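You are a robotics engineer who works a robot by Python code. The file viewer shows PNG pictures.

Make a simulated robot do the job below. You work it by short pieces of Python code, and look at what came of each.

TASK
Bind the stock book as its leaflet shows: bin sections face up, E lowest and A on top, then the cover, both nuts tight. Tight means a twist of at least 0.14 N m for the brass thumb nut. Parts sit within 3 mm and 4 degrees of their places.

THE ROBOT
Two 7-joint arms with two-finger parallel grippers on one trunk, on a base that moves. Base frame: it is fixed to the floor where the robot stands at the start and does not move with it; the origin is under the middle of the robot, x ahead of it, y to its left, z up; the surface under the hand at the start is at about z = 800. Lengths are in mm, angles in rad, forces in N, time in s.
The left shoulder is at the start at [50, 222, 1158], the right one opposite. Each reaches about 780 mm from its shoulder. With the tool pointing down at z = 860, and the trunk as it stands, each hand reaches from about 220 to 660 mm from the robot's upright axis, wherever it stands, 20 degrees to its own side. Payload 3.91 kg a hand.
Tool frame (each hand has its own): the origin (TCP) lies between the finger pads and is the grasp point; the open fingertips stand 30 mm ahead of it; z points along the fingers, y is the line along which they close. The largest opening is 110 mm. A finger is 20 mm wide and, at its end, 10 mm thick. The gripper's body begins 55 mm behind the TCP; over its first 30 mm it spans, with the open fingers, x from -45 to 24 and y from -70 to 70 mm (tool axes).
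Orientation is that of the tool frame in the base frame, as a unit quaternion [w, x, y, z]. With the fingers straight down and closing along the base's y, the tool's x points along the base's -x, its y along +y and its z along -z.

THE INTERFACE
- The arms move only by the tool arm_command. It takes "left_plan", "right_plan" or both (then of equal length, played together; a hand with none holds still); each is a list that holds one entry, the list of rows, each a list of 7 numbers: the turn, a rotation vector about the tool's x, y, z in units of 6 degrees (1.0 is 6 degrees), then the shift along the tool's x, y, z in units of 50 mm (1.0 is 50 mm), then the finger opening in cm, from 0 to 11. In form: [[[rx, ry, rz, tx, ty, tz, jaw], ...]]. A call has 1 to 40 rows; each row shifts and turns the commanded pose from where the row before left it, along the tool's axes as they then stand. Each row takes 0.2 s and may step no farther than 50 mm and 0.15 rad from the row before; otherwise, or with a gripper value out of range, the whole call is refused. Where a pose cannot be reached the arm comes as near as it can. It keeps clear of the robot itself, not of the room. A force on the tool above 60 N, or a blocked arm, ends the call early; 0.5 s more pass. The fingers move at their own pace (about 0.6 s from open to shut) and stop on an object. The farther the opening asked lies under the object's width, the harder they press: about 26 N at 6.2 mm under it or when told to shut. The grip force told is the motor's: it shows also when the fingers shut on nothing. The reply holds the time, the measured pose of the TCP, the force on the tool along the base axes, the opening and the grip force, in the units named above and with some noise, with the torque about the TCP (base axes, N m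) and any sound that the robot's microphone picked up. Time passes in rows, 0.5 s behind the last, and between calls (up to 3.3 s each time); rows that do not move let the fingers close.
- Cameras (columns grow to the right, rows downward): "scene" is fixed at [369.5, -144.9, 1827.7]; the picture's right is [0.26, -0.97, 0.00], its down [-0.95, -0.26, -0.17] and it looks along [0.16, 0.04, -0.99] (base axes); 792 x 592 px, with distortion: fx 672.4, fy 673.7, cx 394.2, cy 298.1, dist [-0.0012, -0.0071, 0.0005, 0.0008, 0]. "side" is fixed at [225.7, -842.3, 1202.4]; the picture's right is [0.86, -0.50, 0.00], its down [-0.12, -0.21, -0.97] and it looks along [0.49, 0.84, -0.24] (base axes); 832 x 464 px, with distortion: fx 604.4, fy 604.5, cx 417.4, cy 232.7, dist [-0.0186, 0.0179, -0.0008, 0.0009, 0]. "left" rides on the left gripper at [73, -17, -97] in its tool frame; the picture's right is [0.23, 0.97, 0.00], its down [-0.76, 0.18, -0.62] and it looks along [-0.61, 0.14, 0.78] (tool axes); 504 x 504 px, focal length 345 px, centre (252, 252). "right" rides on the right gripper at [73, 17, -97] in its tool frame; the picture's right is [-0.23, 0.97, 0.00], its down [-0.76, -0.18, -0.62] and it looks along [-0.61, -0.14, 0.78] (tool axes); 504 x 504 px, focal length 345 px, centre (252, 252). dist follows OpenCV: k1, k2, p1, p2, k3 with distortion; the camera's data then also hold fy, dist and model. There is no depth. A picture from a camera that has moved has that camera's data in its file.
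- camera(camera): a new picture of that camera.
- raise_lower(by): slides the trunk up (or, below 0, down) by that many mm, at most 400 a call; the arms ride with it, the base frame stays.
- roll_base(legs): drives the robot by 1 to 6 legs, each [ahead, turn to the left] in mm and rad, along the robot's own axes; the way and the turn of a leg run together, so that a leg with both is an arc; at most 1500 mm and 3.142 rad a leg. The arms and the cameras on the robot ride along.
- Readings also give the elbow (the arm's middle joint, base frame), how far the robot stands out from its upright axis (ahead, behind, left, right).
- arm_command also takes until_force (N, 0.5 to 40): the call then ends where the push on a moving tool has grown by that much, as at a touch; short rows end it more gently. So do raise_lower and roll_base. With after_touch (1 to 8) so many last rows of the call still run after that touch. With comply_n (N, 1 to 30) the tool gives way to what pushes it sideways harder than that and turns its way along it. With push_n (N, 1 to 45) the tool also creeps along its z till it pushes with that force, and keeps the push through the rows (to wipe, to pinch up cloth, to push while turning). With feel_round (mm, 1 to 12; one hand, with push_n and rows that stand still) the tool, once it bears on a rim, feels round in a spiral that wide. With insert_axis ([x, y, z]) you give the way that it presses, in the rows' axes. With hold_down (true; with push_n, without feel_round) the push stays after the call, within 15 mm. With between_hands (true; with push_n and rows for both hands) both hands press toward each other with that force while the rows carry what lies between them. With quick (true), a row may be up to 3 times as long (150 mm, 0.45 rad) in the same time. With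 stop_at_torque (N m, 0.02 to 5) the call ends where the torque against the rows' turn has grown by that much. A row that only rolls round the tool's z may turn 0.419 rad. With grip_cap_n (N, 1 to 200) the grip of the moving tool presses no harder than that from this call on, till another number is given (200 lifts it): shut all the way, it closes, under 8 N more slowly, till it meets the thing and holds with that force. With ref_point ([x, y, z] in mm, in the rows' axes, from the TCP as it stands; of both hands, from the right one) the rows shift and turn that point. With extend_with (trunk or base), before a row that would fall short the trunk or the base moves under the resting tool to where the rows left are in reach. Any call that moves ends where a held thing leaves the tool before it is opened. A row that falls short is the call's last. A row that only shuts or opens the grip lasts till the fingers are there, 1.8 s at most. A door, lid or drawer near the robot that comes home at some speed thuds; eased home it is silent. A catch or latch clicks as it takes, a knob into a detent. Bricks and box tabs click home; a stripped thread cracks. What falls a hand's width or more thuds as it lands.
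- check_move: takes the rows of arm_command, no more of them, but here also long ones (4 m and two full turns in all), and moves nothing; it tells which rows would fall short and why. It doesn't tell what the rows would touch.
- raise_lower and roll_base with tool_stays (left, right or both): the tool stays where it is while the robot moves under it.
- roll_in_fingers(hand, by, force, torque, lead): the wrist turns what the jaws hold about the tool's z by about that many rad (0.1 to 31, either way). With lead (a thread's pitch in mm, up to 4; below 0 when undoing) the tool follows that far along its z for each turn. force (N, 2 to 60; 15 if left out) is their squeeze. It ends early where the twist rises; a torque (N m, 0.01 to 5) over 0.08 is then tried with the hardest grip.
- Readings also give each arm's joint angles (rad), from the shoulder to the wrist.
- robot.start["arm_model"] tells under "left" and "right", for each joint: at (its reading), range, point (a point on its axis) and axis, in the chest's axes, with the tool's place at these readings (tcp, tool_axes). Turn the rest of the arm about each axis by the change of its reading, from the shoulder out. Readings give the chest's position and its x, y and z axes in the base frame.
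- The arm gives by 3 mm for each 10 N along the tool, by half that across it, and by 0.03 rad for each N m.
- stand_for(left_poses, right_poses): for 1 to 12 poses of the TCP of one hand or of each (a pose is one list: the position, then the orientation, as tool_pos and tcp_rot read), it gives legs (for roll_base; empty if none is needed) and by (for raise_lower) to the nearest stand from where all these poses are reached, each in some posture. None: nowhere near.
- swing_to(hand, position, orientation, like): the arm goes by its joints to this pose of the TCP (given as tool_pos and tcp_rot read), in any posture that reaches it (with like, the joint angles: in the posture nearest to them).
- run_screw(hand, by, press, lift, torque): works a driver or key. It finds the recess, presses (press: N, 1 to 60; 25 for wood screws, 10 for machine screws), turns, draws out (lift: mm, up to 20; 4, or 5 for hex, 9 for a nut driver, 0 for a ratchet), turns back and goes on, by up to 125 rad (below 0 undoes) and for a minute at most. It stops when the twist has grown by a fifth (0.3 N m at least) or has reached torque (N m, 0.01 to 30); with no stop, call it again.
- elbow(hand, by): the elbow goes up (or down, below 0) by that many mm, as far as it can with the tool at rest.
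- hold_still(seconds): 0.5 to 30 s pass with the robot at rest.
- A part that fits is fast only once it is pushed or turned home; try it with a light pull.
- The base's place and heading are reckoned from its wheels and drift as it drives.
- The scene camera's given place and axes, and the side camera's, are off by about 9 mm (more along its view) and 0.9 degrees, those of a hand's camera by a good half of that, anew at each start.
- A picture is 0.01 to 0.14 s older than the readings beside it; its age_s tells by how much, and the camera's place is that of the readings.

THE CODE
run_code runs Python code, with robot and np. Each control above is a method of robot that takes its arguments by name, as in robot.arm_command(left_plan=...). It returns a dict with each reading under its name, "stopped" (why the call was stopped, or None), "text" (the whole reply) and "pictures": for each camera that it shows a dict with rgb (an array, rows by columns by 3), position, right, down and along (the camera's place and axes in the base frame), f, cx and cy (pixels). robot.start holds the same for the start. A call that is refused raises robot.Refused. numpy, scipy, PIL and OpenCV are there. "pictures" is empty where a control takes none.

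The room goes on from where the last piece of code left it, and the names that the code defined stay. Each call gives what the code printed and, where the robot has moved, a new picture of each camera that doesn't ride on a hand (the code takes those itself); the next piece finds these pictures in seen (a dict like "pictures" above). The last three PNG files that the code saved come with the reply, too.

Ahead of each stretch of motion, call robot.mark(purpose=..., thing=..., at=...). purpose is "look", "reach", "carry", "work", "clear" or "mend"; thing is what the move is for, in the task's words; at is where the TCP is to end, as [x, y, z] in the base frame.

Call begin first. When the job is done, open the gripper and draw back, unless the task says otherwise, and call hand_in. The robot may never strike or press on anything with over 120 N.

Request:
begin()

```text
The code runs in /workdir/runs/start0.
clock: 0.0
left_tool_pos: [379.9, 135.0, 1160.7]
left_tcp_rot: [0.0, -0.001, 1.0, 0.0]
left_force: [0.0, -0.1, -0.5]
left_moment: [0.03, -0.01, -0.01]
left_finger_gap: 110.0
left_finger_force: 0.0
left_joint angles: [1.922, 0.651, -1.346, 1.815, -1.173, 1.909, -1.874]
left_elbow: [286.5, 386.2, 1245.4]
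right_tool_pos: [368.4, -165.3, 1080.2]
right_tcp_rot: [0.0, 0.0, 1.0, 0.001]
right_force: [0.1, 0.2, -0.2]
right_moment: [-0.01, 0.03, -0.04]
right_finger_gap: 110.1
right_finger_force: 0.1
right_joint angles: [1.607, 0.785, -1.216, 2.033, -1.37, 1.897, -1.855]
right_elbow: [271.9, -416.9, 1174.8]
trunk travel left (down, up): [-400.0, 82.0]
robot x, y, heading: [2.4, 2.5, -0.0]
stands out: [425.0, 293.0, 452.0, 486.0]
chest position: [-0.8, 0.7, 1157.9]
chest axes: [[1.0, 0.0, 0.0], [0.0, 1.0, 0.0], [0.0, 0.0, 1.0]]
at 0 s; pictures: scene, side
```

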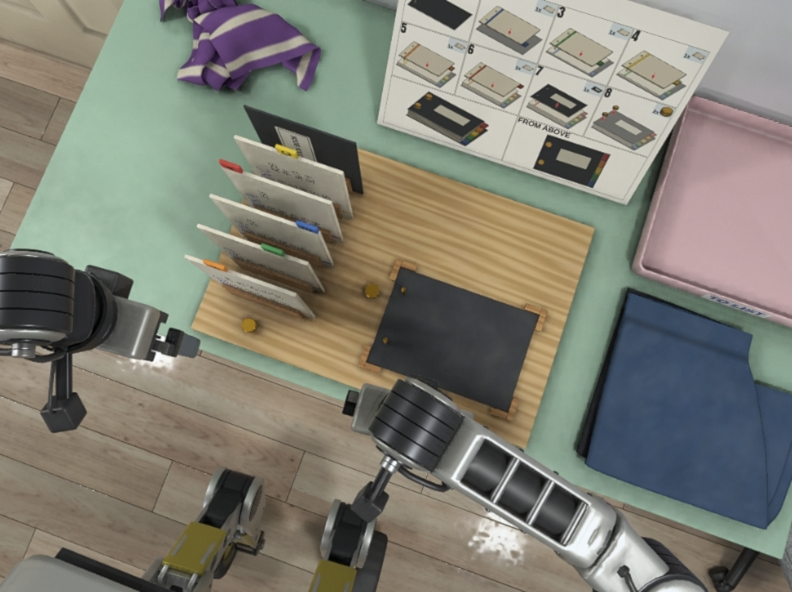

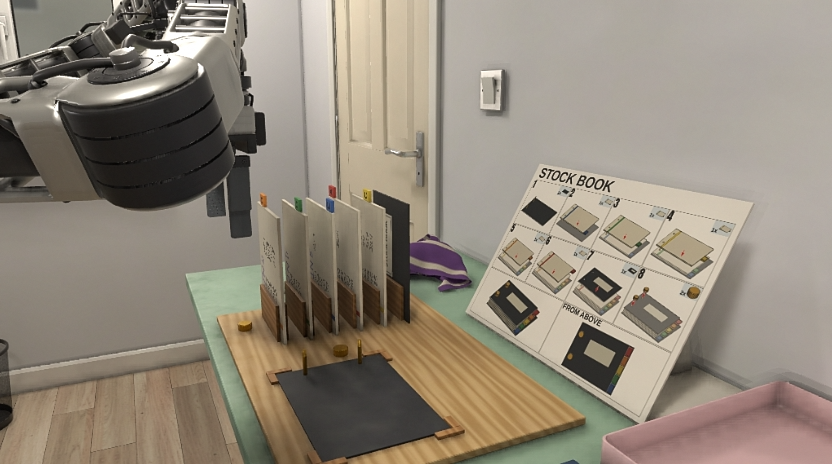

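```python
import numpy as np, cv2
from PIL import Image
print(robot.start.keys())
P=robot.start['pictures']
for k,v in P.items():
    print(k,{a:(b if a!='rgb' else b.shape) for a,b in v.items()})
def save(img,name,crop=None,s=1):
    if crop: img=img[crop[1]:crop[3],crop[0]:crop[2]]
    if s!=1: img=cv2.resize(img,None,fx=s,fy=s,interpolation=cv2.INTER_CUBIC)
    Image.fromarray(img).save(name)
save(P['scene']['rgb'],'a.png',(370,0,740,215),4)
save(P['side']['rgb'],'b.png',(455,150,765,430),4)
l=robot.camera(camera='left'); r=robot.camera(camera='right')
print(l['text'])
save(np.hstack([l['pictures']['left']['rgb'],r['pictures']['right']['rgb']]),'c.png',None,1.5)
print(robot.start['arm_model'])
```

```text
dict_keys(['stopped', 'text', 'clock', 'left_tool_pos', 'left_tcp_rot', 'left_force', 'left_moment', 'left_finger_gap', 'left_finger_force', 'left_joint angles', 'left_elbow', 'right_tool_pos', 'right_tcp_rot', 'right_force', 'right_moment', 'right_finger_gap', 'right_finger_force', 'right_joint angles', 'right_elbow', 'trunk travel left (down, up)', 'robot x, y, heading', 'stands out', 'chest position', 'chest axes', 'pictures', 'arm_model'])
scene {'position': array([ 369.5, -144.9, 1827.7]), 'right': array([ 0.2605, -0.9655,  0.    ]), 'down': array([-0.9522, -0.2569, -0.1655]), 'along': array([ 0.1598,  0.0431, -0.9862]), 'f': 672.4, 'cx': 394.2, 'cy': 298.1, 'fy': 673.7, 'dist': array([-0.0012, -0.0071,  0.0005,  0.0008,  0.    ]), 'model': 'radial', 'age_s': 0.122, 'rgb': (592, 792, 3)}
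right {'position': array([ 294.6, -147.7, 1175.1]), 'right': array([ 2.280e-01,  9.737e-01, -6.000e-04]), 'down': array([ 0.7605, -0.1777,  0.6245]), 'along': array([ 0.608 , -0.1428, -0.781 ]), 'f': 345.0, 'cx': 252.0, 'cy': 252.0, 'age_s': 0.111, 'rgb': (504, 504, 3)}
left {'position': array([ 305.9,  119. , 1258.2]), 'right': array([-0.2295,  0.9733, -0.0021]), 'down': array([0.7607, 0.1807, 0.6234]), 'along': array([ 0.6071,  0.1415, -0.7818]), 'f': 345.0, 'cx': 252.0, 'cy': 252.0, 'age_s': 0.137, 'rgb': (504, 504, 3)}
side {'position': array([ 225.7, -842.3, 1202.4]), 'right': array([ 0.865 , -0.5018,  0.    ]), 'down': array([-0.1197, -0.2063, -0.9711]), 'along': array([ 0.4873,  0.84  , -0.2385]), 'f': 604.4, 'cx': 417.4, 'cy': 232.7, 'fy': 604.5, 'dist': array([-0.0186,  0.0179, -0.0008,  0.0009,  0.    ]), 'model': 'radial', 'age_s': 0.111, 'rgb': (464, 832, 3)}
taken
{'left': {'at': [1.92091, 0.65101, -1.346, 1.81584, -1.17356, 1.90939, -1.87379], 'range': [[-1.15192, 2.96706], [-0.40143, 2.56563], [-2.56563, 2.56563], [0.03491, 2.51327], [-2.86234, 2.86234], [-2.00713, 2.00713], [-3.00197, 3.00197]], 'point': [[50.0, 157.8, 0.0], [50.0, 222.2, 0.0], [116.7, 276.3, 24.4], [282.0, 387.1, 89.4], [324.8, 312.2, 127.4], [380.2, 136.0, 192.8], [380.2, 136.0, 137.8]], 'axis': [[0.0, -1.0, 0.0], [-0.3429, 0.0, 0.9394], [-0.7473, -0.6059, -0.2728], [0.4612, -0.1773, -0.8694], [-0.2828, 0.8993, -0.3335], [0.954, 0.2999, -0.0002], [-0.0002, 0.0013, 1.0]], 'slides': [False, False, False, False, False, False, False], 'tcp': [380.3, 135.8, 2.8], 'tool_axes': [[-1.0, -0.0016, -0.0002], [-0.0016, 1.0, -0.0013], [0.0002, -0.0013, -1.0]]}, 'right': {'at': [1.60675, 0.78557, -1.21649, 2.03348, -1.37096, 1.89735, -1.85598], 'range': [[-1.15192, 2.96706], [-0.40143, 2.56563], [-2.56563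, 2.56563], [0.03491, 2.51327], [-2.86234, 2.86234], [-2.00713, 2.00713], [-3.00197, 3.00197]], 'point': [[50.0, -157.8, 0.0], [50.0, -222.2, 0.0], [113.1, -285.4, 2.3], [273.3, -419.4, 15.0], [316.3, -342.4, 48.3], [368.5, -164.4, 111.0], [368.5, -164.4, 56.0]], 'axis': [[0.0, -1.0, 0.0], [0.036, 0.0, -0.9994], [0.7065, -0.7072, 0.0254], [-0.279, -0.2453, 0.9284], [0.2666, 0.909, 0.3203], [-0.9596, 0.2815, -0.0001], [-0.0001, -0.0005, -1.0]], 'slides': [False, False, False, False, False, False, False], 'tcp': [368.5, -164.5, -79.0], 'tool_axes': [[-1.0, 0.0001, 0.0001], [0.0001, 1.0, -0.0005], [-0.0001, -0.0005, -1.0]]}}
at 0 s; pictures: a.png, b.png, c.png
```

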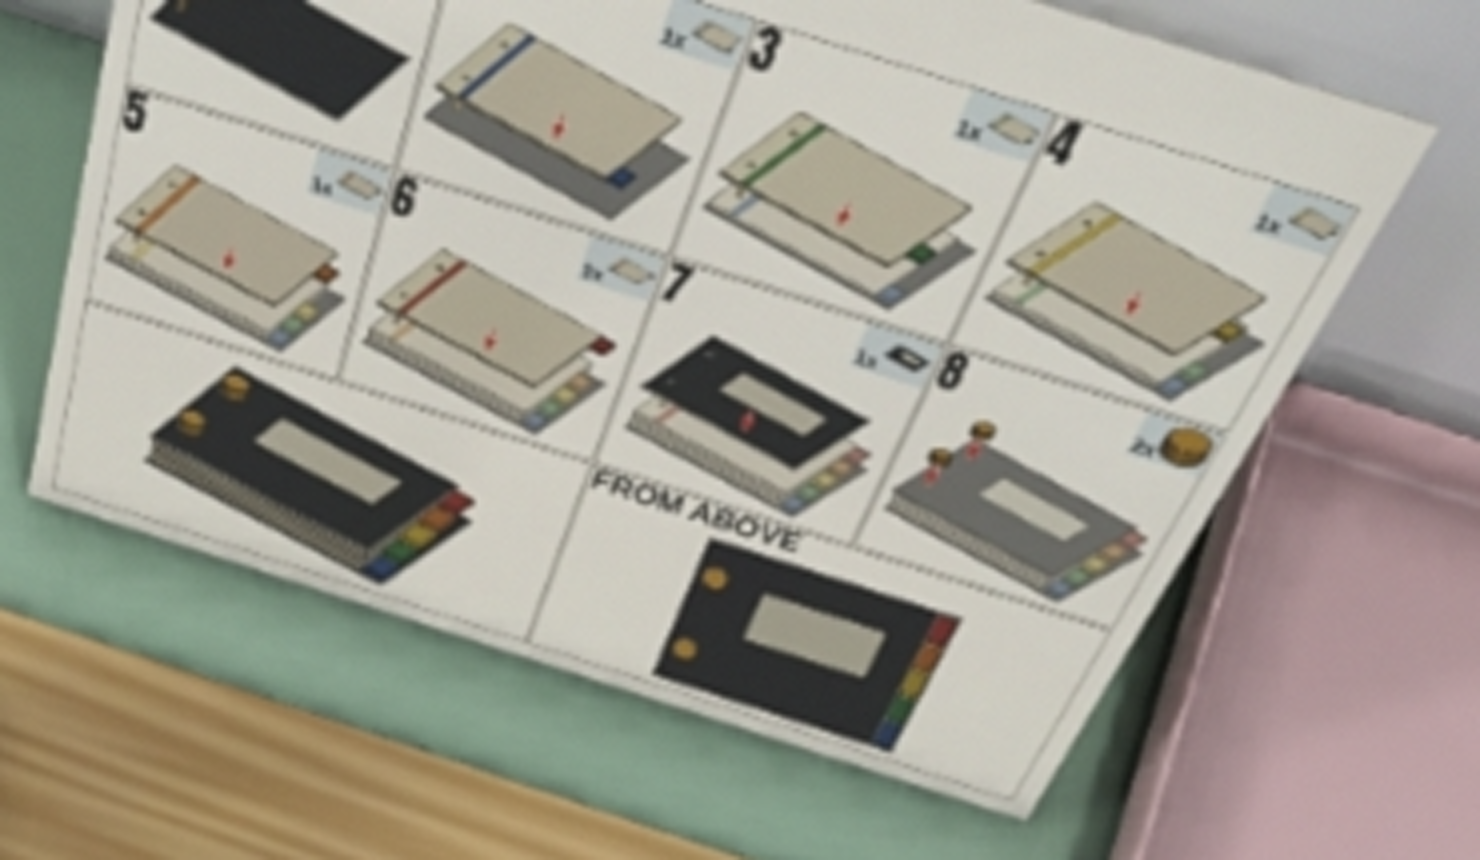

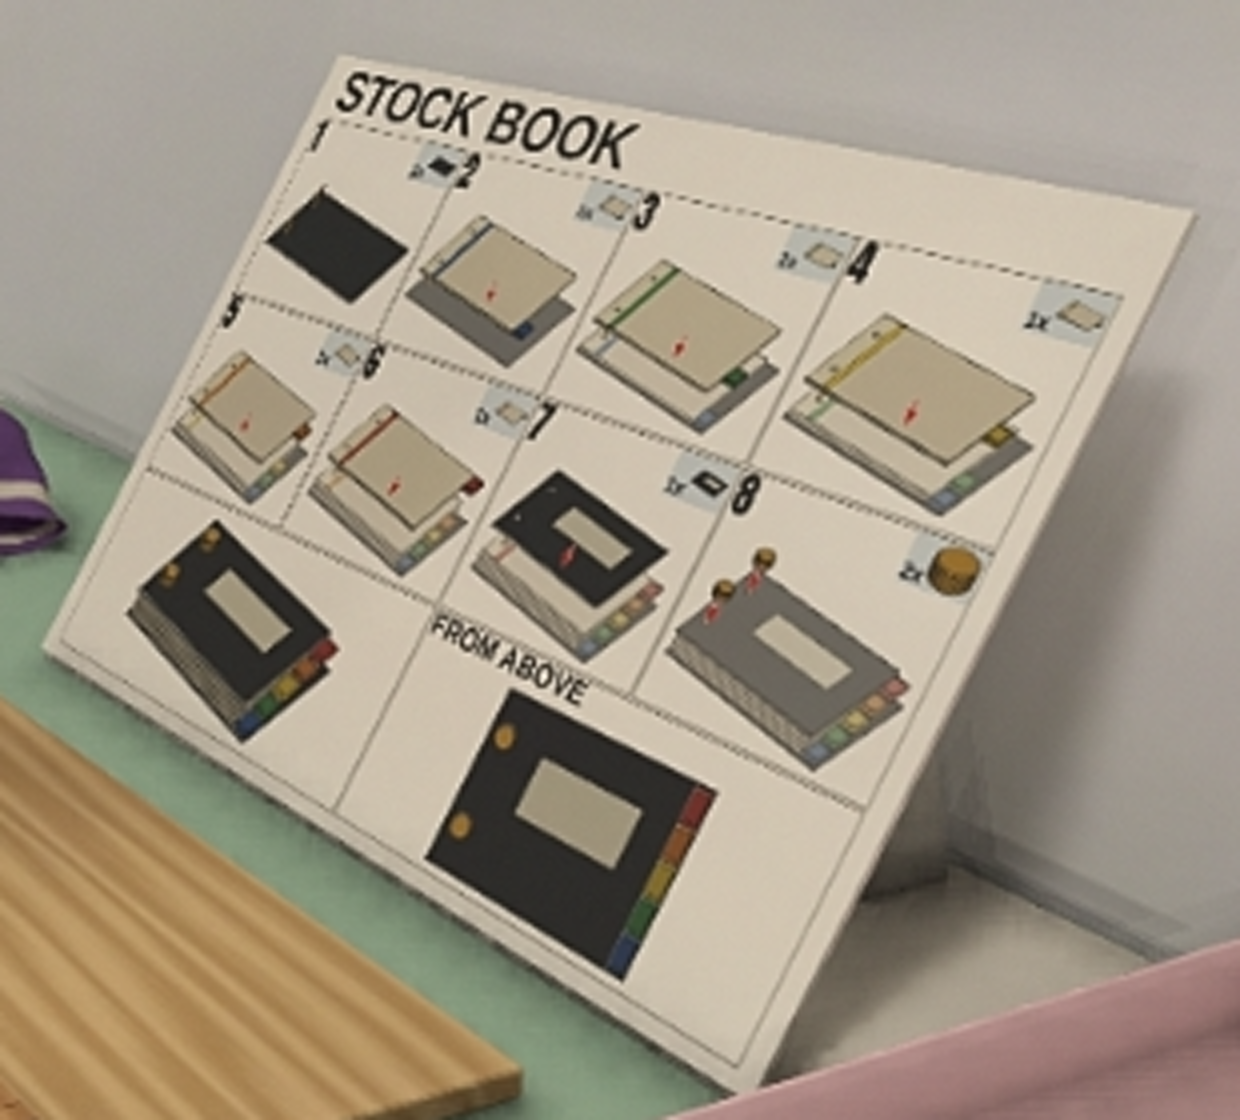

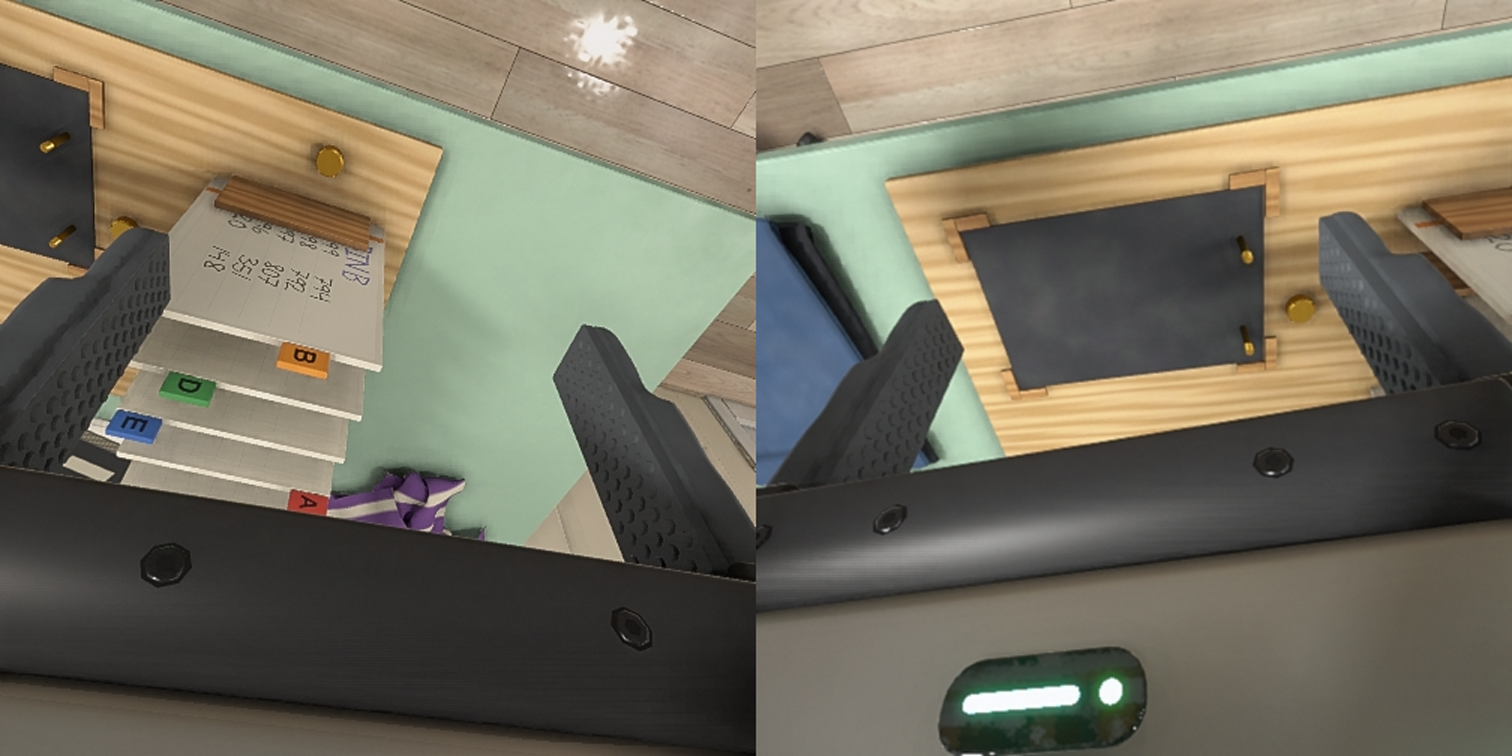

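```python
L0=l['pictures']['left'];R0=r['pictures']['right']
save(P['scene']['rgb'],'a.png',(170,90,420,350),5)
save(P['side']['rgb'],'b.png',(220,170,480,464),4)
save(L0['rgb'],'c.png',(0,20,320,360),4)
```

```text
at 0 s; pictures: a.png, b.png, c.png
```

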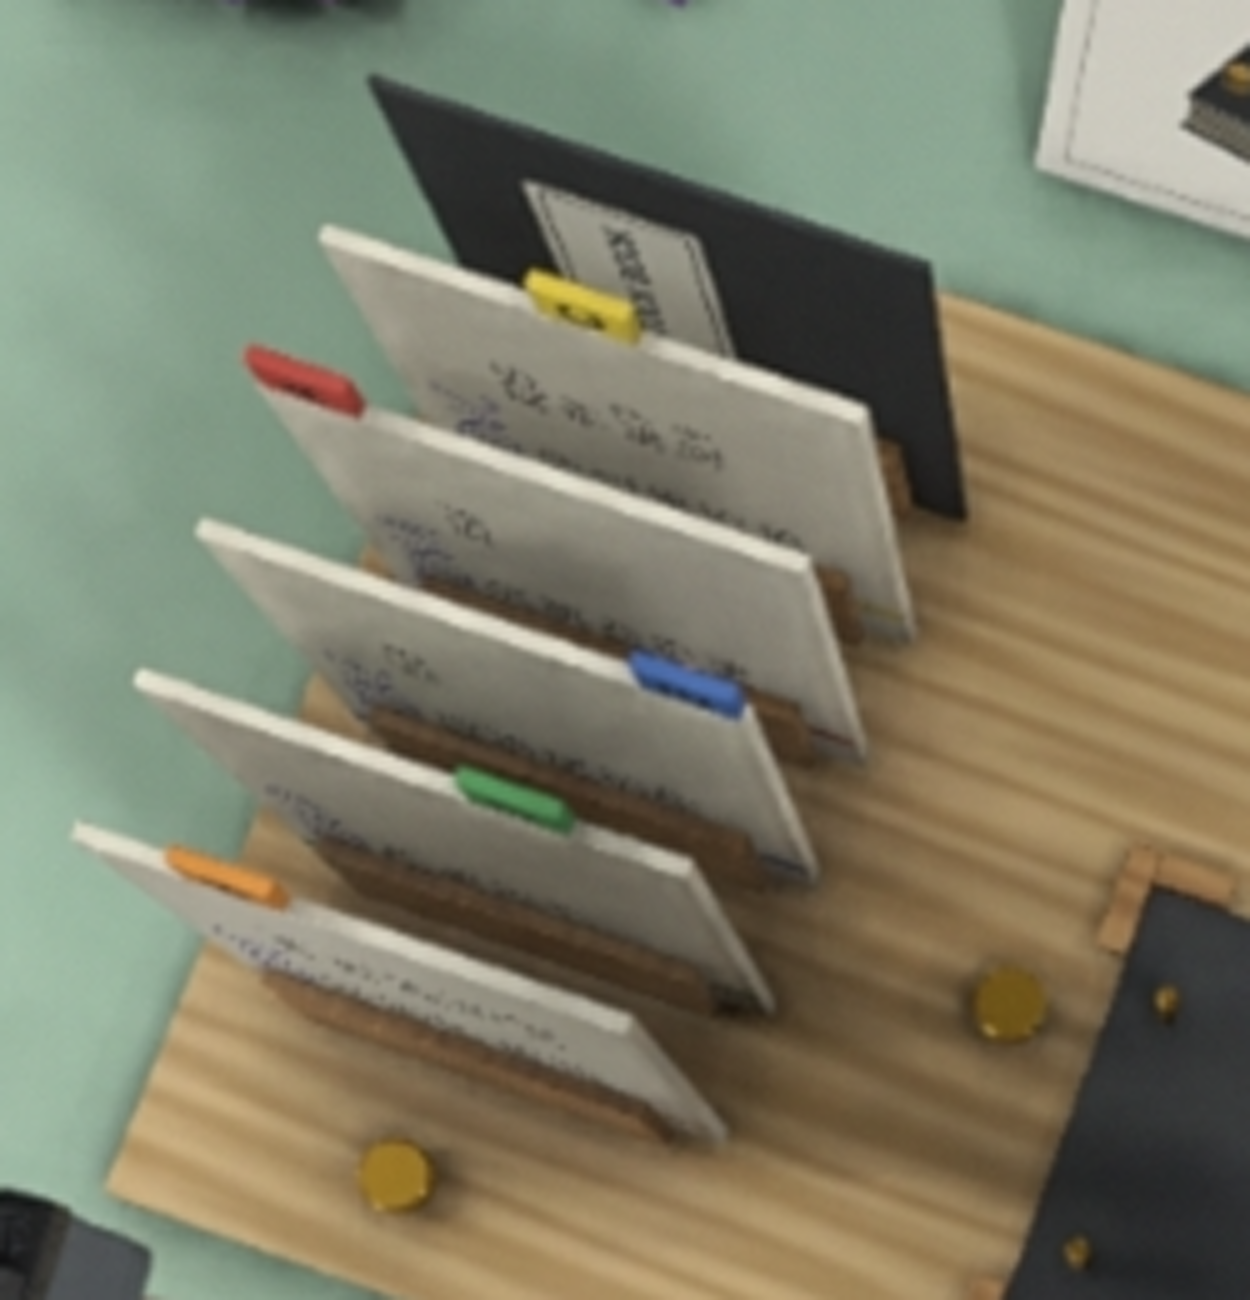

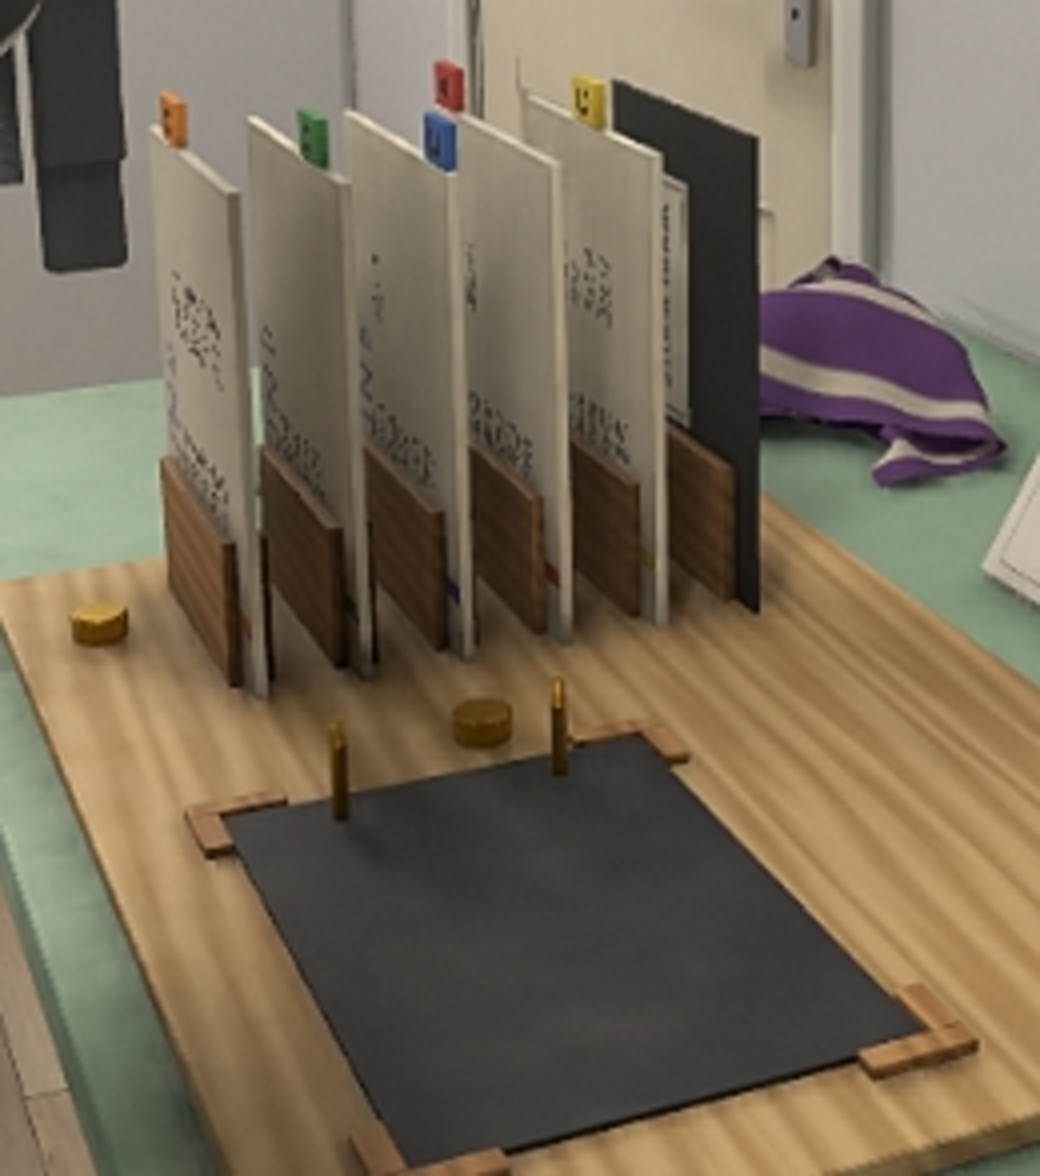

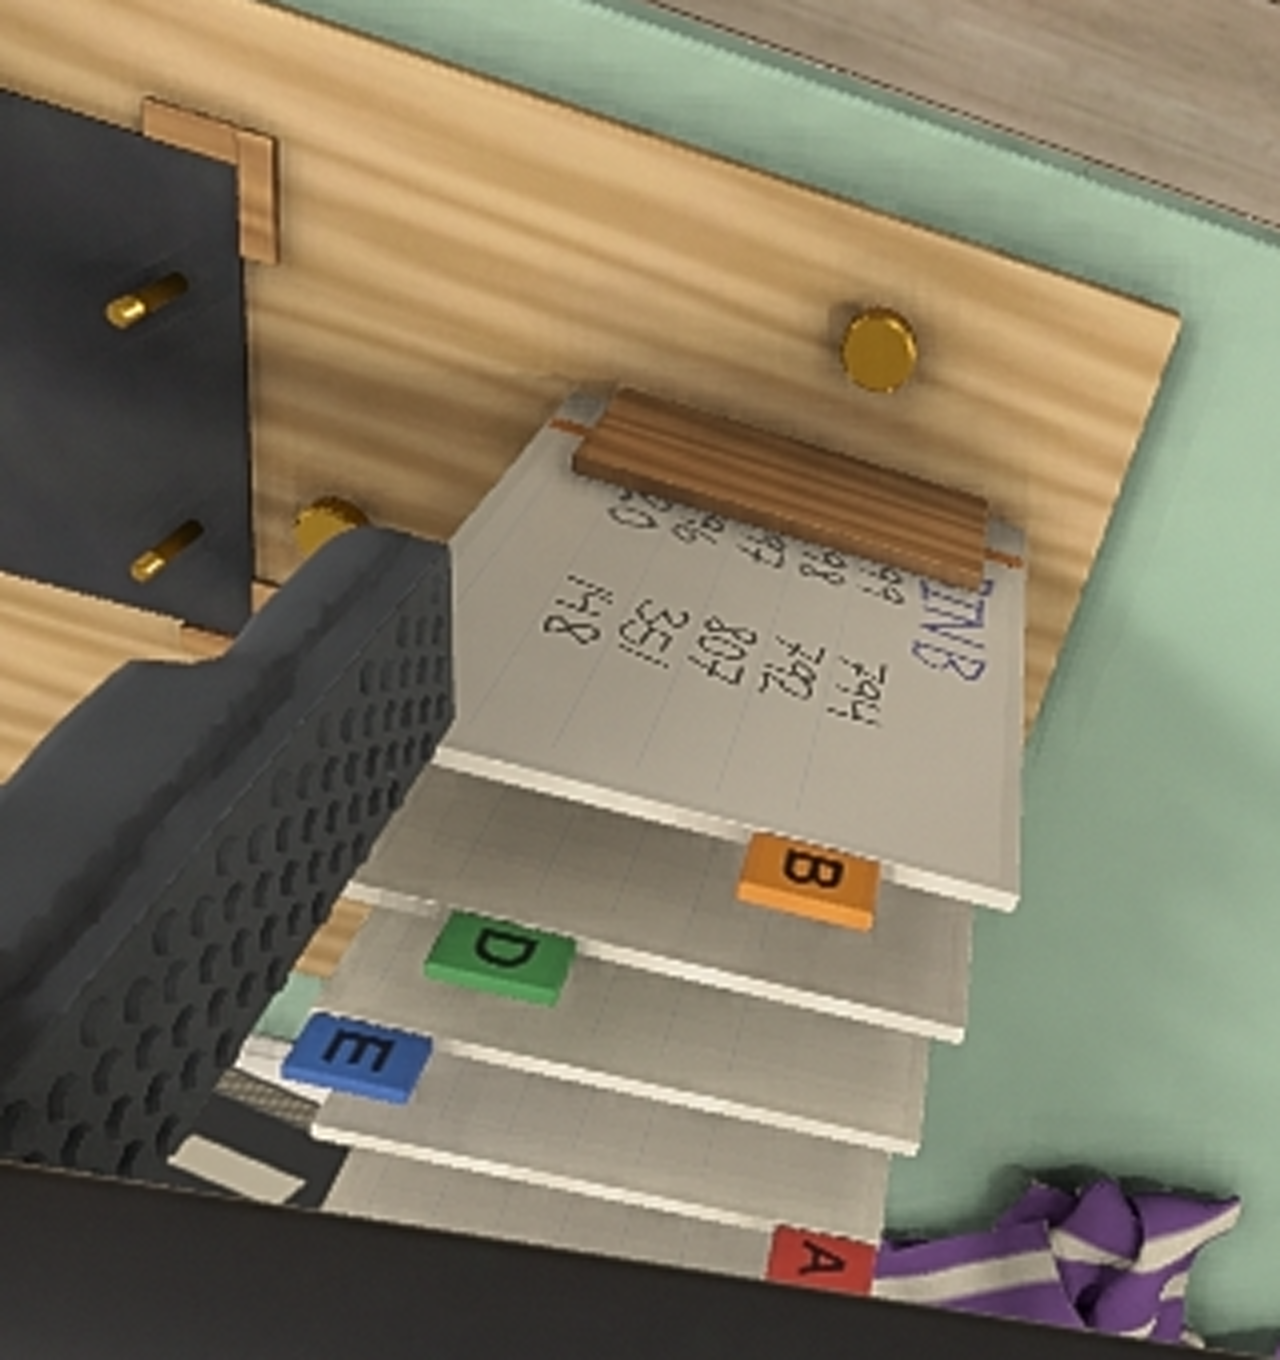

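```python
from PIL import ImageDraw
def zoom(pic,crop,s,name,pts=None,step=10,gamma=1.0):
    img=pic['rgb'] if isinstance(pic,dict) else pic
    x0,y0,x1,y1=crop
    im=img[y0:y1,x0:x1]
    if gamma!=1: im=(255*(im/255.)**gamma).astype(np.uint8)
    im=cv2.resize(im,None,fx=s,fy=s,interpolation=cv2.INTER_CUBIC)
    I=Image.fromarray(im);d=ImageDraw.Draw(I)
    for x in range((x0//step+1)*step,x1,step):
        X=(x-x0+0.5)*s; d.line([(X,0),(X,6)],fill=(255,255,0)); d.text((X-8,7),str(x),fill=(255,255,0))
    for y in range((y0//step+1)*step,y1,step):
        Y=(y-y0+0.5)*s; d.line([(0,Y),(6,Y)],fill=(255,255,0)); d.text((8,Y-5),str(y),fill=(255,255,0))
    if pts is not None:
        for p in pts:
            X=(p[0]-x0+0.5)*s;Y=(p[1]-y0+0.5)*s
            d.line([(X-4,Y),(X+4,Y)],fill=(255,0,255));d.line([(X,Y-4),(X,Y+4)],fill=(255,0,255))
    if name: I.save(name)
    return I
zoom(P['scene'],(340,200,610,460),5,'a.png',step=20,gamma=0.8)
zoom(R0,(70,90,420,290),4,'b.png',step=20,gamma=0.8)
zoom(P['side'],(250,320,600,464),4,'c.png',step=20,gamma=0.8)
```

```text
at 0 s; pictures: a.png, b.png, c.png
```

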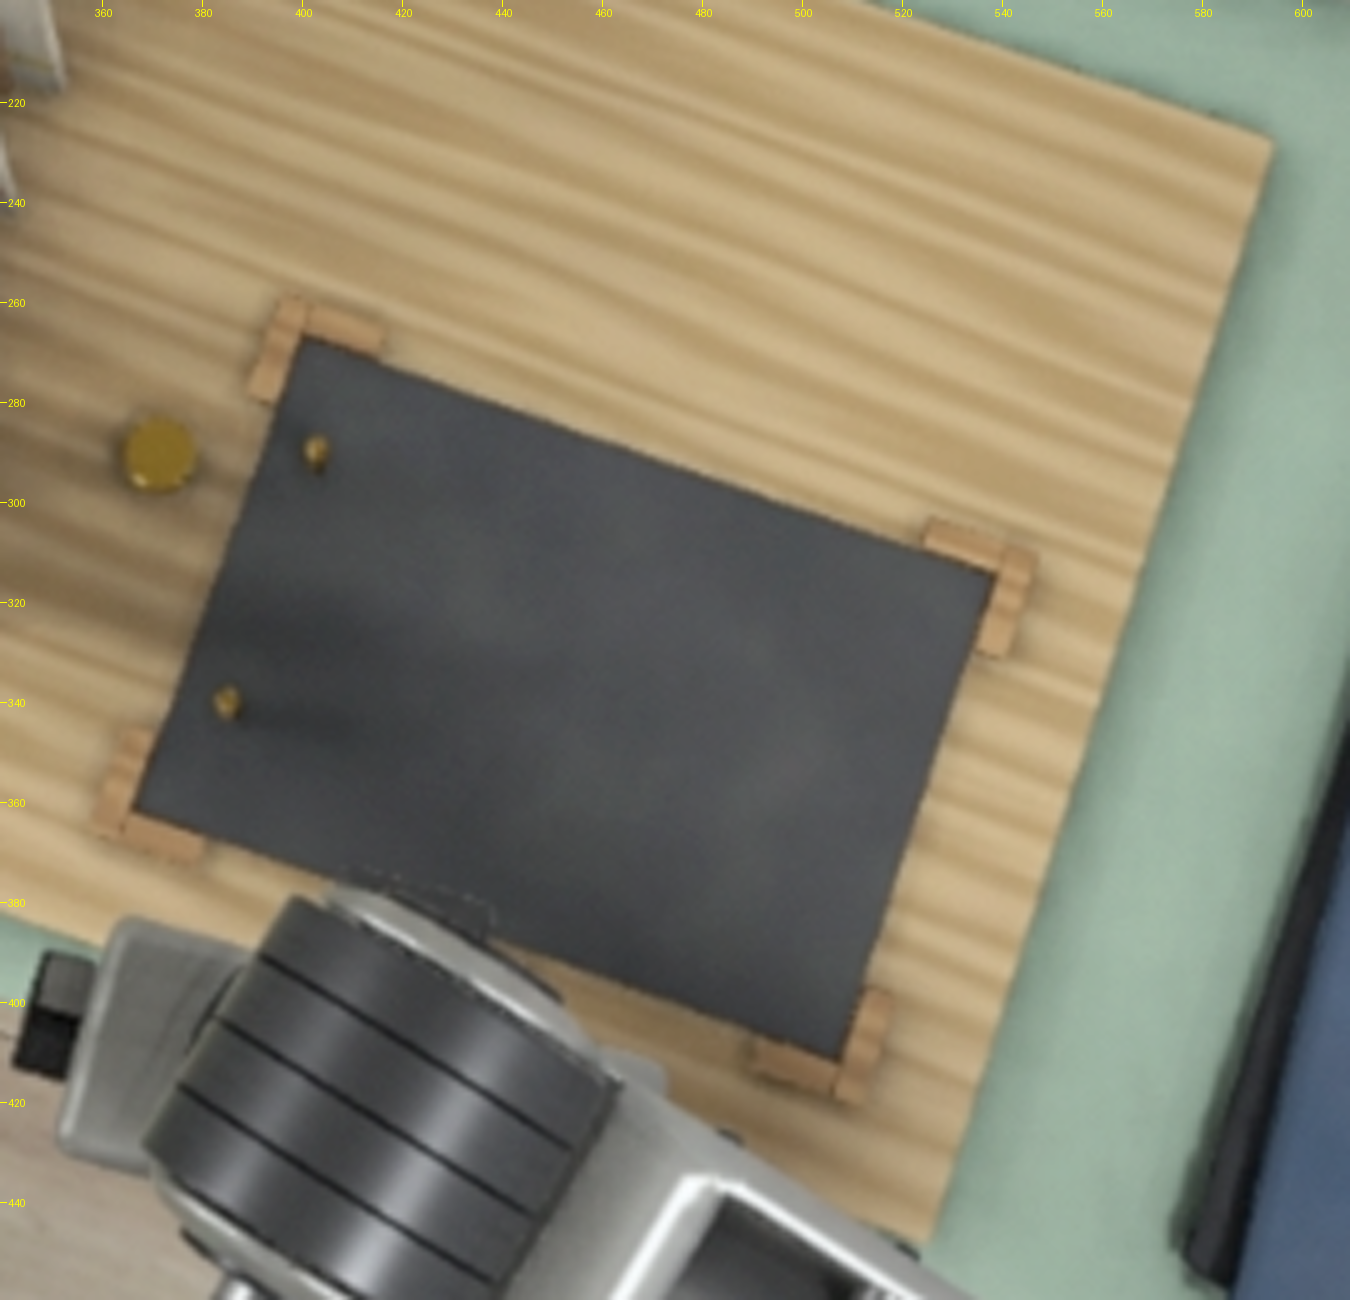

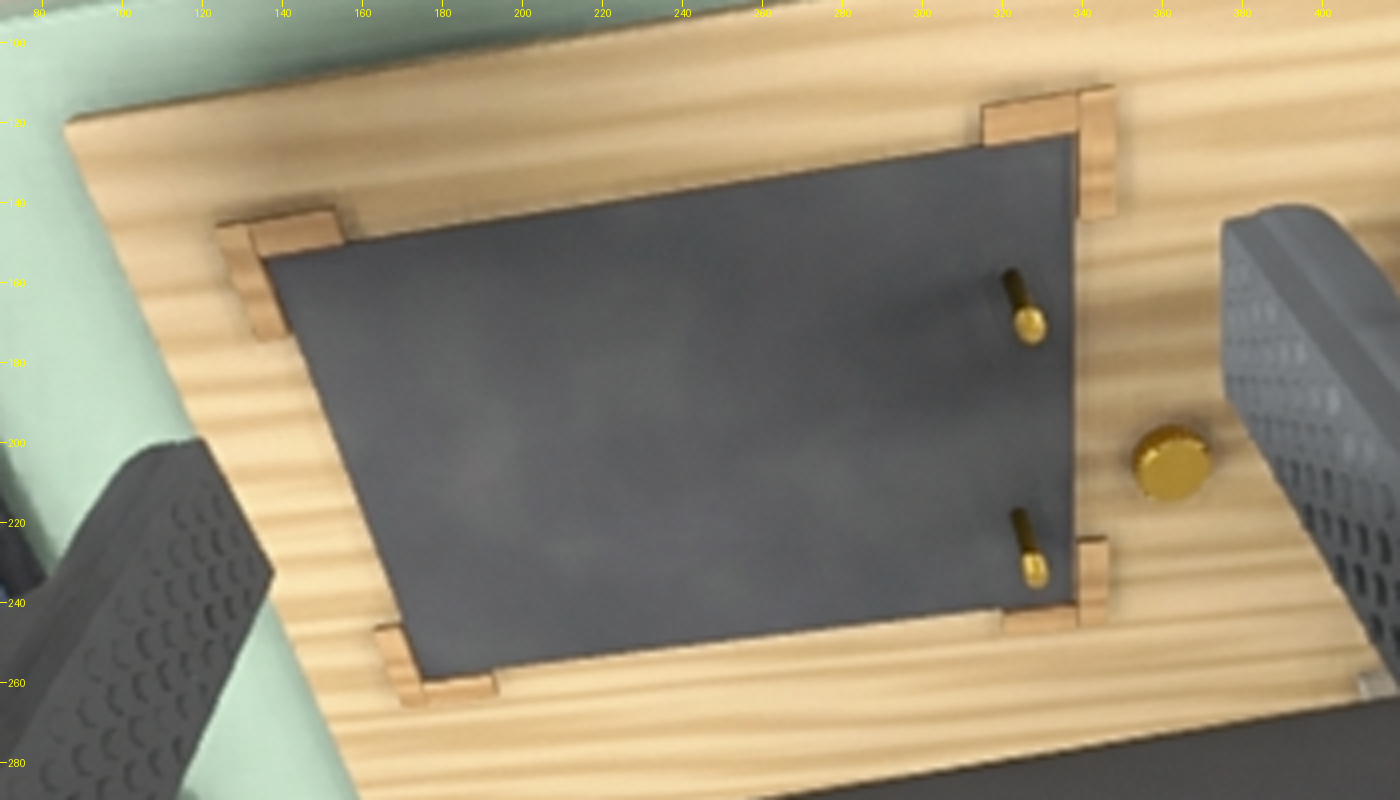

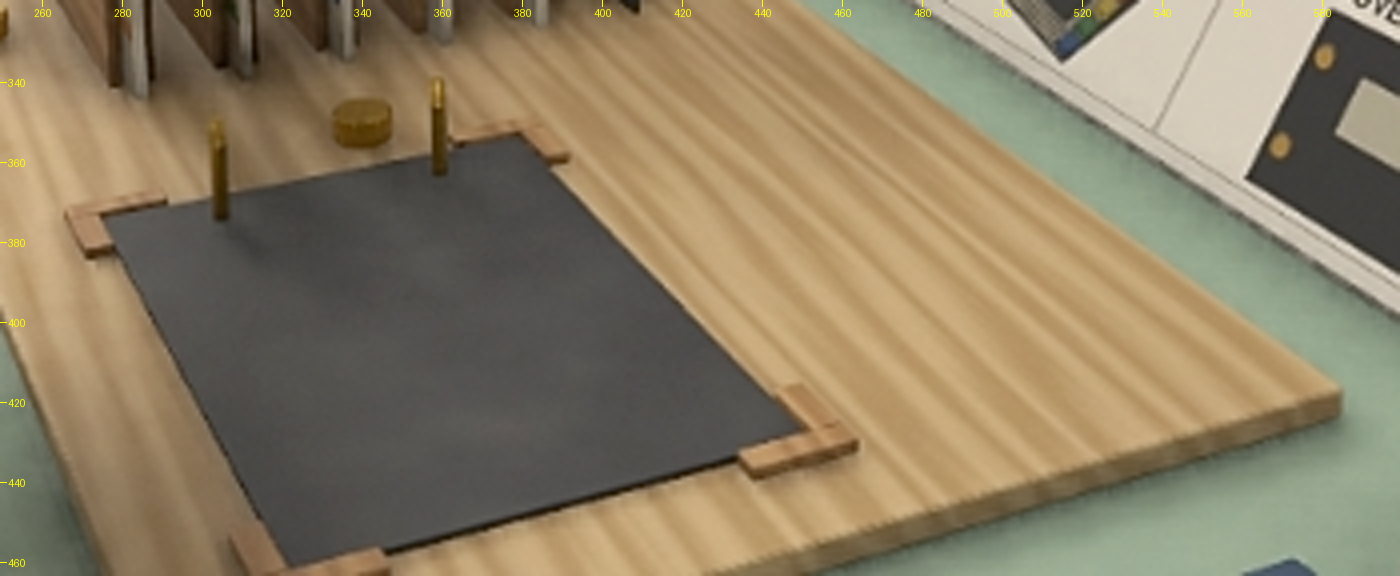

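```python
from scipy.optimize import least_squares
from scipy.spatial.transform import Rotation as Rot
np.set_printoptions(precision=2,suppress=True,linewidth=160)
def camR(c):
    M=np.array([c['right'],c['down'],c['along']],float).T
    u,s,vt=np.linalg.svd(M);return u@vt
def proj(c,X,d=None):
    R=camR(c);p=np.array(c['position'],float)
    if d is not None:
        p=p+R@d[:3];R=R@Rot.from_rotvec(d[3:6]).as_matrix()
    X=np.atleast_2d(X)
    q=(X-p)@R;x=q[:,0]/q[:,2];y=q[:,1]/q[:,2]
    if 'dist' in c:
        k1,k2,p1,p2,k3=c['dist'];r2=x*x+y*y;k=1+k1*r2+k2*r2*r2+k3*r2**3
        x,y=x*k+2*p1*x*y+p2*(r2+2*x*x),y*k+p1*(r2+2*y*y)+2*p2*x*y
    return np.stack([c['f']*x+c['cx'],c.get('fy',c['f'])*y+c['cy']],1)
def ray(c,uv,d=None):
    R=camR(c);p=np.array(c['position'],float)
    if d is not None:
        p=p+R@d[:3];R=R@Rot.from_rotvec(d[3:6]).as_matrix()
    K=np.array([[c['f'],0,c['cx']],[0,c.get('fy',c['f']),c['cy']],[0,0,1.]])
    n=cv2.undistortPoints(np.array([[uv]],float),K,np.array(c.get('dist',np.zeros(5)),float))[0,0]
    v=R@np.array([n[0],n[1],1]);return p,v/np.linalg.norm(v)
def onz(c,uv,z,d=None):
    p,v=ray(c,uv,d);return p+v*(z-p[2])/v[2]
def tri(rays):
    A=np.zeros((3,3));b=np.zeros(3)
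    for p,v in rays:
        M=np.eye(3)-np.outer(v,v);A+=M;b+=M@p
    return np.linalg.solve(A,b)
def Z(x0,y0,s): return lambda u,v:(x0+(u+.0)/s-.5,y0+(v+.0)/s-.5)
s1=Z(170,90,5);s2=Z(340,200,5);d1=Z(220,170,4);d2=Z(250,320,4);l1=Z(0,20,4);r1=Z(70,90,4)
views={'scene':(P['scene'],'scene'),'side':(P['side'],'side'),'L0':(L0,'left'),'R0':(R0,'right')}
obs={
'bNL':{'scene':s2(133,808),'side':d2(103,217),'R0':r1(1077,133),'L0':l1(238,165)},
'bFL':{'scene':s2(303,335),'side':d2(520,134),'R0':r1(1076,604)},
'bFR':{'scene':s2(998,574),'side':d2(808,428),'R0':r1(423,680)},
'bNR':{'scene':s2(840,1061),'R0':r1(262,257)},
'pNb':{'side':d2(221,217),'R0':r1(1011,276),'L0':l1(178,284)},
'pFb':{'side':d2(440,173),'R0':r1(1019,515),'L0':l1(194,532)},
'pNt':{'scene':s2(227,700),'side':d2(217,121),'R0':r1(1033,333),'L0':l1(119,316)},
'pFt':{'scene':s2(316,448),'side':d2(437,79),'R0':r1(1037,579),'L0':l1(141,572)},
'n1':{'scene':s2(160,453),'side':d2(362,111),'R0':r1(1174,467)},
'n2':{'scene':s1(396,1173),'side':d1(100,612),'L0':l1(880,353)},
'wNL':{'scene':s1(107,1188),'L0':l1(1181,319)},
'wFR':{'scene':s2(1274,143),'side':d2(1341,393)},
'wNR':{'scene':s2(932,1243),'R0':r1(64,125)},
'Bl':{'scene':s1(75,830),'side':d1(151,130),'L0':l1(1016,902)},
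'Br':{'scene':s1(630,1020),'side':d1(235,192),'L0':l1(436,755)},
'Dl':{'scene':s1(138,678),'side':d1(251,118),'L0':l1(964,1034)},
'Dr':{'scene':s1(690,862),'side':d1(345,182),'L0':l1(349,890)},
'El':{'scene':s1(199,526),'side':d1(348,112),'L0':l1(918,1147)},
'Ar':{'scene':s1(808,562),'side':d1(557,163),'L0':l1(313,1130)},
'Cl':{'scene':s1(322,232),'side':d1(527,95)},
'Cr':{'scene':s1(868,410),'side':d1(660,154)},
'Kl':{'scene':s1(370,77),'side':d1(614,81)},
'Kr':{'scene':s1(932,263),'side':d1(757,137)},
'Bb':{'scene':s1(727,1137),'side':d1(263,697)},
'Db':{'scene':s1(773,1008),'side':d1(366,677)},
'Eb':{'scene':s1(818,880),'side':d1(467,659)},
'Ab':{'scene':s1(866,757),'side':d1(565,641)},
'Cb':{'scene':s1(914,637),'side':d1(661,626)},
'Kb':{'scene':s1(967,519),'side':d1(758,612)},
}
cams=['scene','side','left','right']
def BA(views,obs,verbose=True,sig={}):
    names=list(obs)
    X0=np.array([tri([ray(views[v][0],uv) for v,uv in obs[n].items()]) for n in names])
    def res(x):
        D={c:x[6*i:6*i+6] for i,c in enumerate(cams)};X=x[24:].reshape(-1,3);o=[]
        for c in cams:
            k=1 if c in('scene','side') else .55
            o+=list(D[c][:3]/(np.array([4,4,7])*k));o+=list(D[c][3:]/(0.009*k))
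        for i,n in enumerate(names):
            for v,uv in obs[n].items():
                o+=list((proj(views[v][0],X[i],D[views[v][1]])[0]-uv)/0.5)
        return np.array(o)
    s=least_squares(res,np.r_[np.zeros(24),X0.ravel()],x_scale='jac',loss='soft_l1')
    D={c:s.x[6*i:6*i+6] for i,c in enumerate(cams)};X=dict(zip(names,s.x[24:].reshape(-1,3)))
    if verbose:
        for c in cams: print(c,D[c][:3],np.degrees(D[c][3:]))
        for n in names: print(n,X[n],{v:np.round(proj(views[v][0],X[n],D[views[v][1]])[0]-uv,1).tolist() for v,uv in obs[n].items()})
    return D,X
D,X=BA(views,obs)
```

```text
scene [ 0.01 -9.33 -3.83] [-0.4  -0.07 -0.02]
side [-2.84  4.73 -3.88] [ 0.12 -0.17  0.13]
left [-1.92 -3.2   1.12] [-0.18 -0.13 -0.13]
right [ 2.52  1.67 -7.7 ] [-0.07  0.07 -0.  ]
bNL [431.04 -82.85 811.89] {'scene': [-0.1, 0.3], 'side': [-0.4, 0.0], 'R0': [-0.2, 0.0], 'L0': [0.1, 0.8]}
bFL [586.95 -94.58 811.83] {'scene': [0.1, -0.6], 'side': [-0.1, -0.3], 'R0': [-0.2, -0.6]}
bFR [ 568.93 -319.07  812.9 ] {'scene': [-0.2, 0.2], 'side': [0.1, 0.0], 'R0': [-0.0, 0.1]}
bNR [ 414.01 -307.51  811.28] {'scene': [0.1, 0.1], 'R0': [0.1, 0.0]}
pNb [ 467.24 -103.71  812.  ] {'side': [0.1, -0.1], 'R0': [0.0, 0.2], 'L0': [0.1, -0.4]}
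pFb [ 548.28 -109.42  811.58] {'side': [0.5, -0.3], 'R0': [0.0, -0.0], 'L0': [0.1, -0.5]}
pNt [ 467.35 -103.47  847.62] {'scene': [0.2, 0.0], 'side': [-0.1, 0.1], 'R0': [0.2, 0.1], 'L0': [-0.0, -0.0]}
pFt [ 547.1  -109.44  847.71] {'scene': [0.4, -0.2], 'side': [-0.2, 0.1], 'R0': [0.4, -0.2], 'L0': [-0.2, 0.1]}
n1 [537.24 -62.29 818.91] {'scene': [-0.1, 0.2], 'side': [-0.1, 0.3], 'R0': [0.1, 0.5]}
n2 [437.64 104.65 819.85] {'scene': [-0.7, 0.4], 'side': [-0.2, 0.4], 'L0': [-0.4, 1.1]}
wNL [411.85 195.16 794.42] {'scene': [0.1, 0.2], 'L0': [0.1, 0.1]}
wFR [ 726.92 -373.58  804.68] {'scene': [0.1, -0.1], 'side': [-0.1, 0.1]}
wNR [ 370.12 -347.71  802.19] {'scene': [-0.1, -0.5], 'R0': [-0.2, -0.1]}
Bl [ 488.66  160.54 1009.29] {'scene': [0.3, 0.2], 'side': [0.7, -0.5], 'L0': [0.3, -0.1]}
Br [ 482.85   31.97 1004.82] {'scene': [-13.3, -6.4], 'side': [-0.4, 0.9], 'L0': [-0.7, -0.0]}
Dl [ 530.13  157.26 1010.4 ] {'scene': [0.0, 0.0], 'side': [0.1, -0.1], 'L0': [0.1, -0.1]}
Dr [ 520.7    13.67 1008.97] {'scene': [-3.2, -0.4], 'side': [0.1, 0.2], 'L0': [-0.4, -0.2]}
El [ 572.48  154.24 1009.98] {'scene': [0.4, -0.1], 'side': [-0.1, -0.4], 'L0': [0.2, -0.2]}
Ar [ 602.85    1.19 1010.56] {'scene': [0.7, 0.5], 'side': [0.0, -0.2], 'L0': [0.5, 0.2]}
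Cl [ 655.28  147.78 1010.37] {'scene': [-0.1, 0.1], 'side': [0.1, -0.0]}
Cr [ 646.27   -1.43 1009.75] {'scene': [0.0, -0.1], 'side': [-0.1, 0.0]}
Kl [ 698.26  147.38 1012.97] {'scene': [0.0, -0.1], 'side': [-0.1, 0.0]}
Kr [ 687.18   -7.21 1013.5 ] {'scene': [0.1, -0.1], 'side': [-0.1, 0.0]}
Bb [476.28  11.14 810.27] {'scene': [0.0, -0.1], 'side': [-0.1, 0.0]}
Db [518.01   8.7  810.47] {'scene': [-0.1, 0.2], 'side': [0.2, -0.0]}
Eb [560.28   6.49 809.86] {'scene': [-0.2, 0.3], 'side': [0.4, -0.1]}
Ab [601.85   2.73 810.22] {'scene': [-0.2, 0.2], 'side': [0.3, -0.1]}
Cb [643.49  -1.29 809.5 ] {'scene': [-0.0, 0.1], 'side': [0.1, -0.0]}
Kb [685.65  -7.21 809.  ] {'scene': [0.2, -0.3], 'side': [-0.4, 0.1]}
at 0 s; pictures: none, as the robot has not moved
```

```python
del obs['Br']['L0'],obs['Dr']['L0']
D,X=BA(views,obs,False)
for k in X: print(k,X[k])
sc=P['scene']
for nm,uv,z in [('edge',(205,353),796),('edge',(345,400),796),('edge',(560,476),796),('edge',(770,552),796),('trousers',(628,290),815),('trousers',(578,452),815),('tray',(635,268),850),('leaflet',(378,123),800),('leaflet',(627,204),800),('wheel',(235,472),150),('wheel',(350,505),150),('trunk',(160,590),1200)]:
    print(nm,onz(sc,uv,z,D['scene']))
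zoom(sc,(0,230,400,592),3,'a.png',step=20)
zoom(sc,(320,270,792,592),3,'b.png',step=20)
zoom(P['side'],(0,0,320,260),4,'c.png',step=20)
```

```text
bNL [429.3  -83.58 815.76]
bFL [584.29 -95.24 815.76]
bFR [ 566.72 -318.64  816.7 ]
bNR [ 412.49 -307.21  814.88]
pNb [ 465.3  -104.38  815.95]
pFb [ 545.65 -110.21  815.78]
pNt [ 465.45 -104.07  851.21]
pFt [ 544.59 -110.15  851.49]
n1 [534.79 -63.18 822.86]
n2 [435.54 102.65 824.27]
wNL [409.32 190.57 807.06]
wFR [ 723.98 -372.54  808.38]
wNR [ 368.85 -347.22  805.77]
Bl [ 485.65  158.39 1012.69]
Br [ 475.52   10.3  1013.6 ]
Dl [ 527.01  155.19 1013.3 ]
Dr [ 517.36    7.39 1013.37]
El [ 569.16  152.19 1012.57]
Ar [ 599.98    0.38 1012.76]
Cl [ 651.81  145.88 1013.31]
Cr [ 642.85   -3.16 1012.69]
Kl [ 694.71  145.64 1015.85]
Kr [ 683.64   -8.82 1016.38]
Bb [474.02   9.94 814.32]
Db [515.57   7.61 814.46]
Eb [557.68   5.53 813.79]
Ab [599.11   1.88 814.09]
Cb [640.6   -1.98 813.31]
Kb [682.67  -7.77 812.74]
edge [377.42 160.93 796.  ]
edge [365.39 -67.33 796.  ]
edge [ 342.07 -407.87  796.  ]
edge [ 317.49 -728.86  796.  ]
trousers [ 639.5  -441.76  815.  ]
trousers [ 383.04 -421.01  815.  ]
tray [ 665.53 -434.81  850.  ]
leaflet [807.02   2.51 800.  ]
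leaflet [ 778.81 -415.82  800.  ]
wheel [124.52 194.52 150.  ]
wheel [124.02 -96.8  150.  ]
trunk [ 163.98   14.44 1200.  ]
at 0 s; pictures: a.png, b.png, c.png
```

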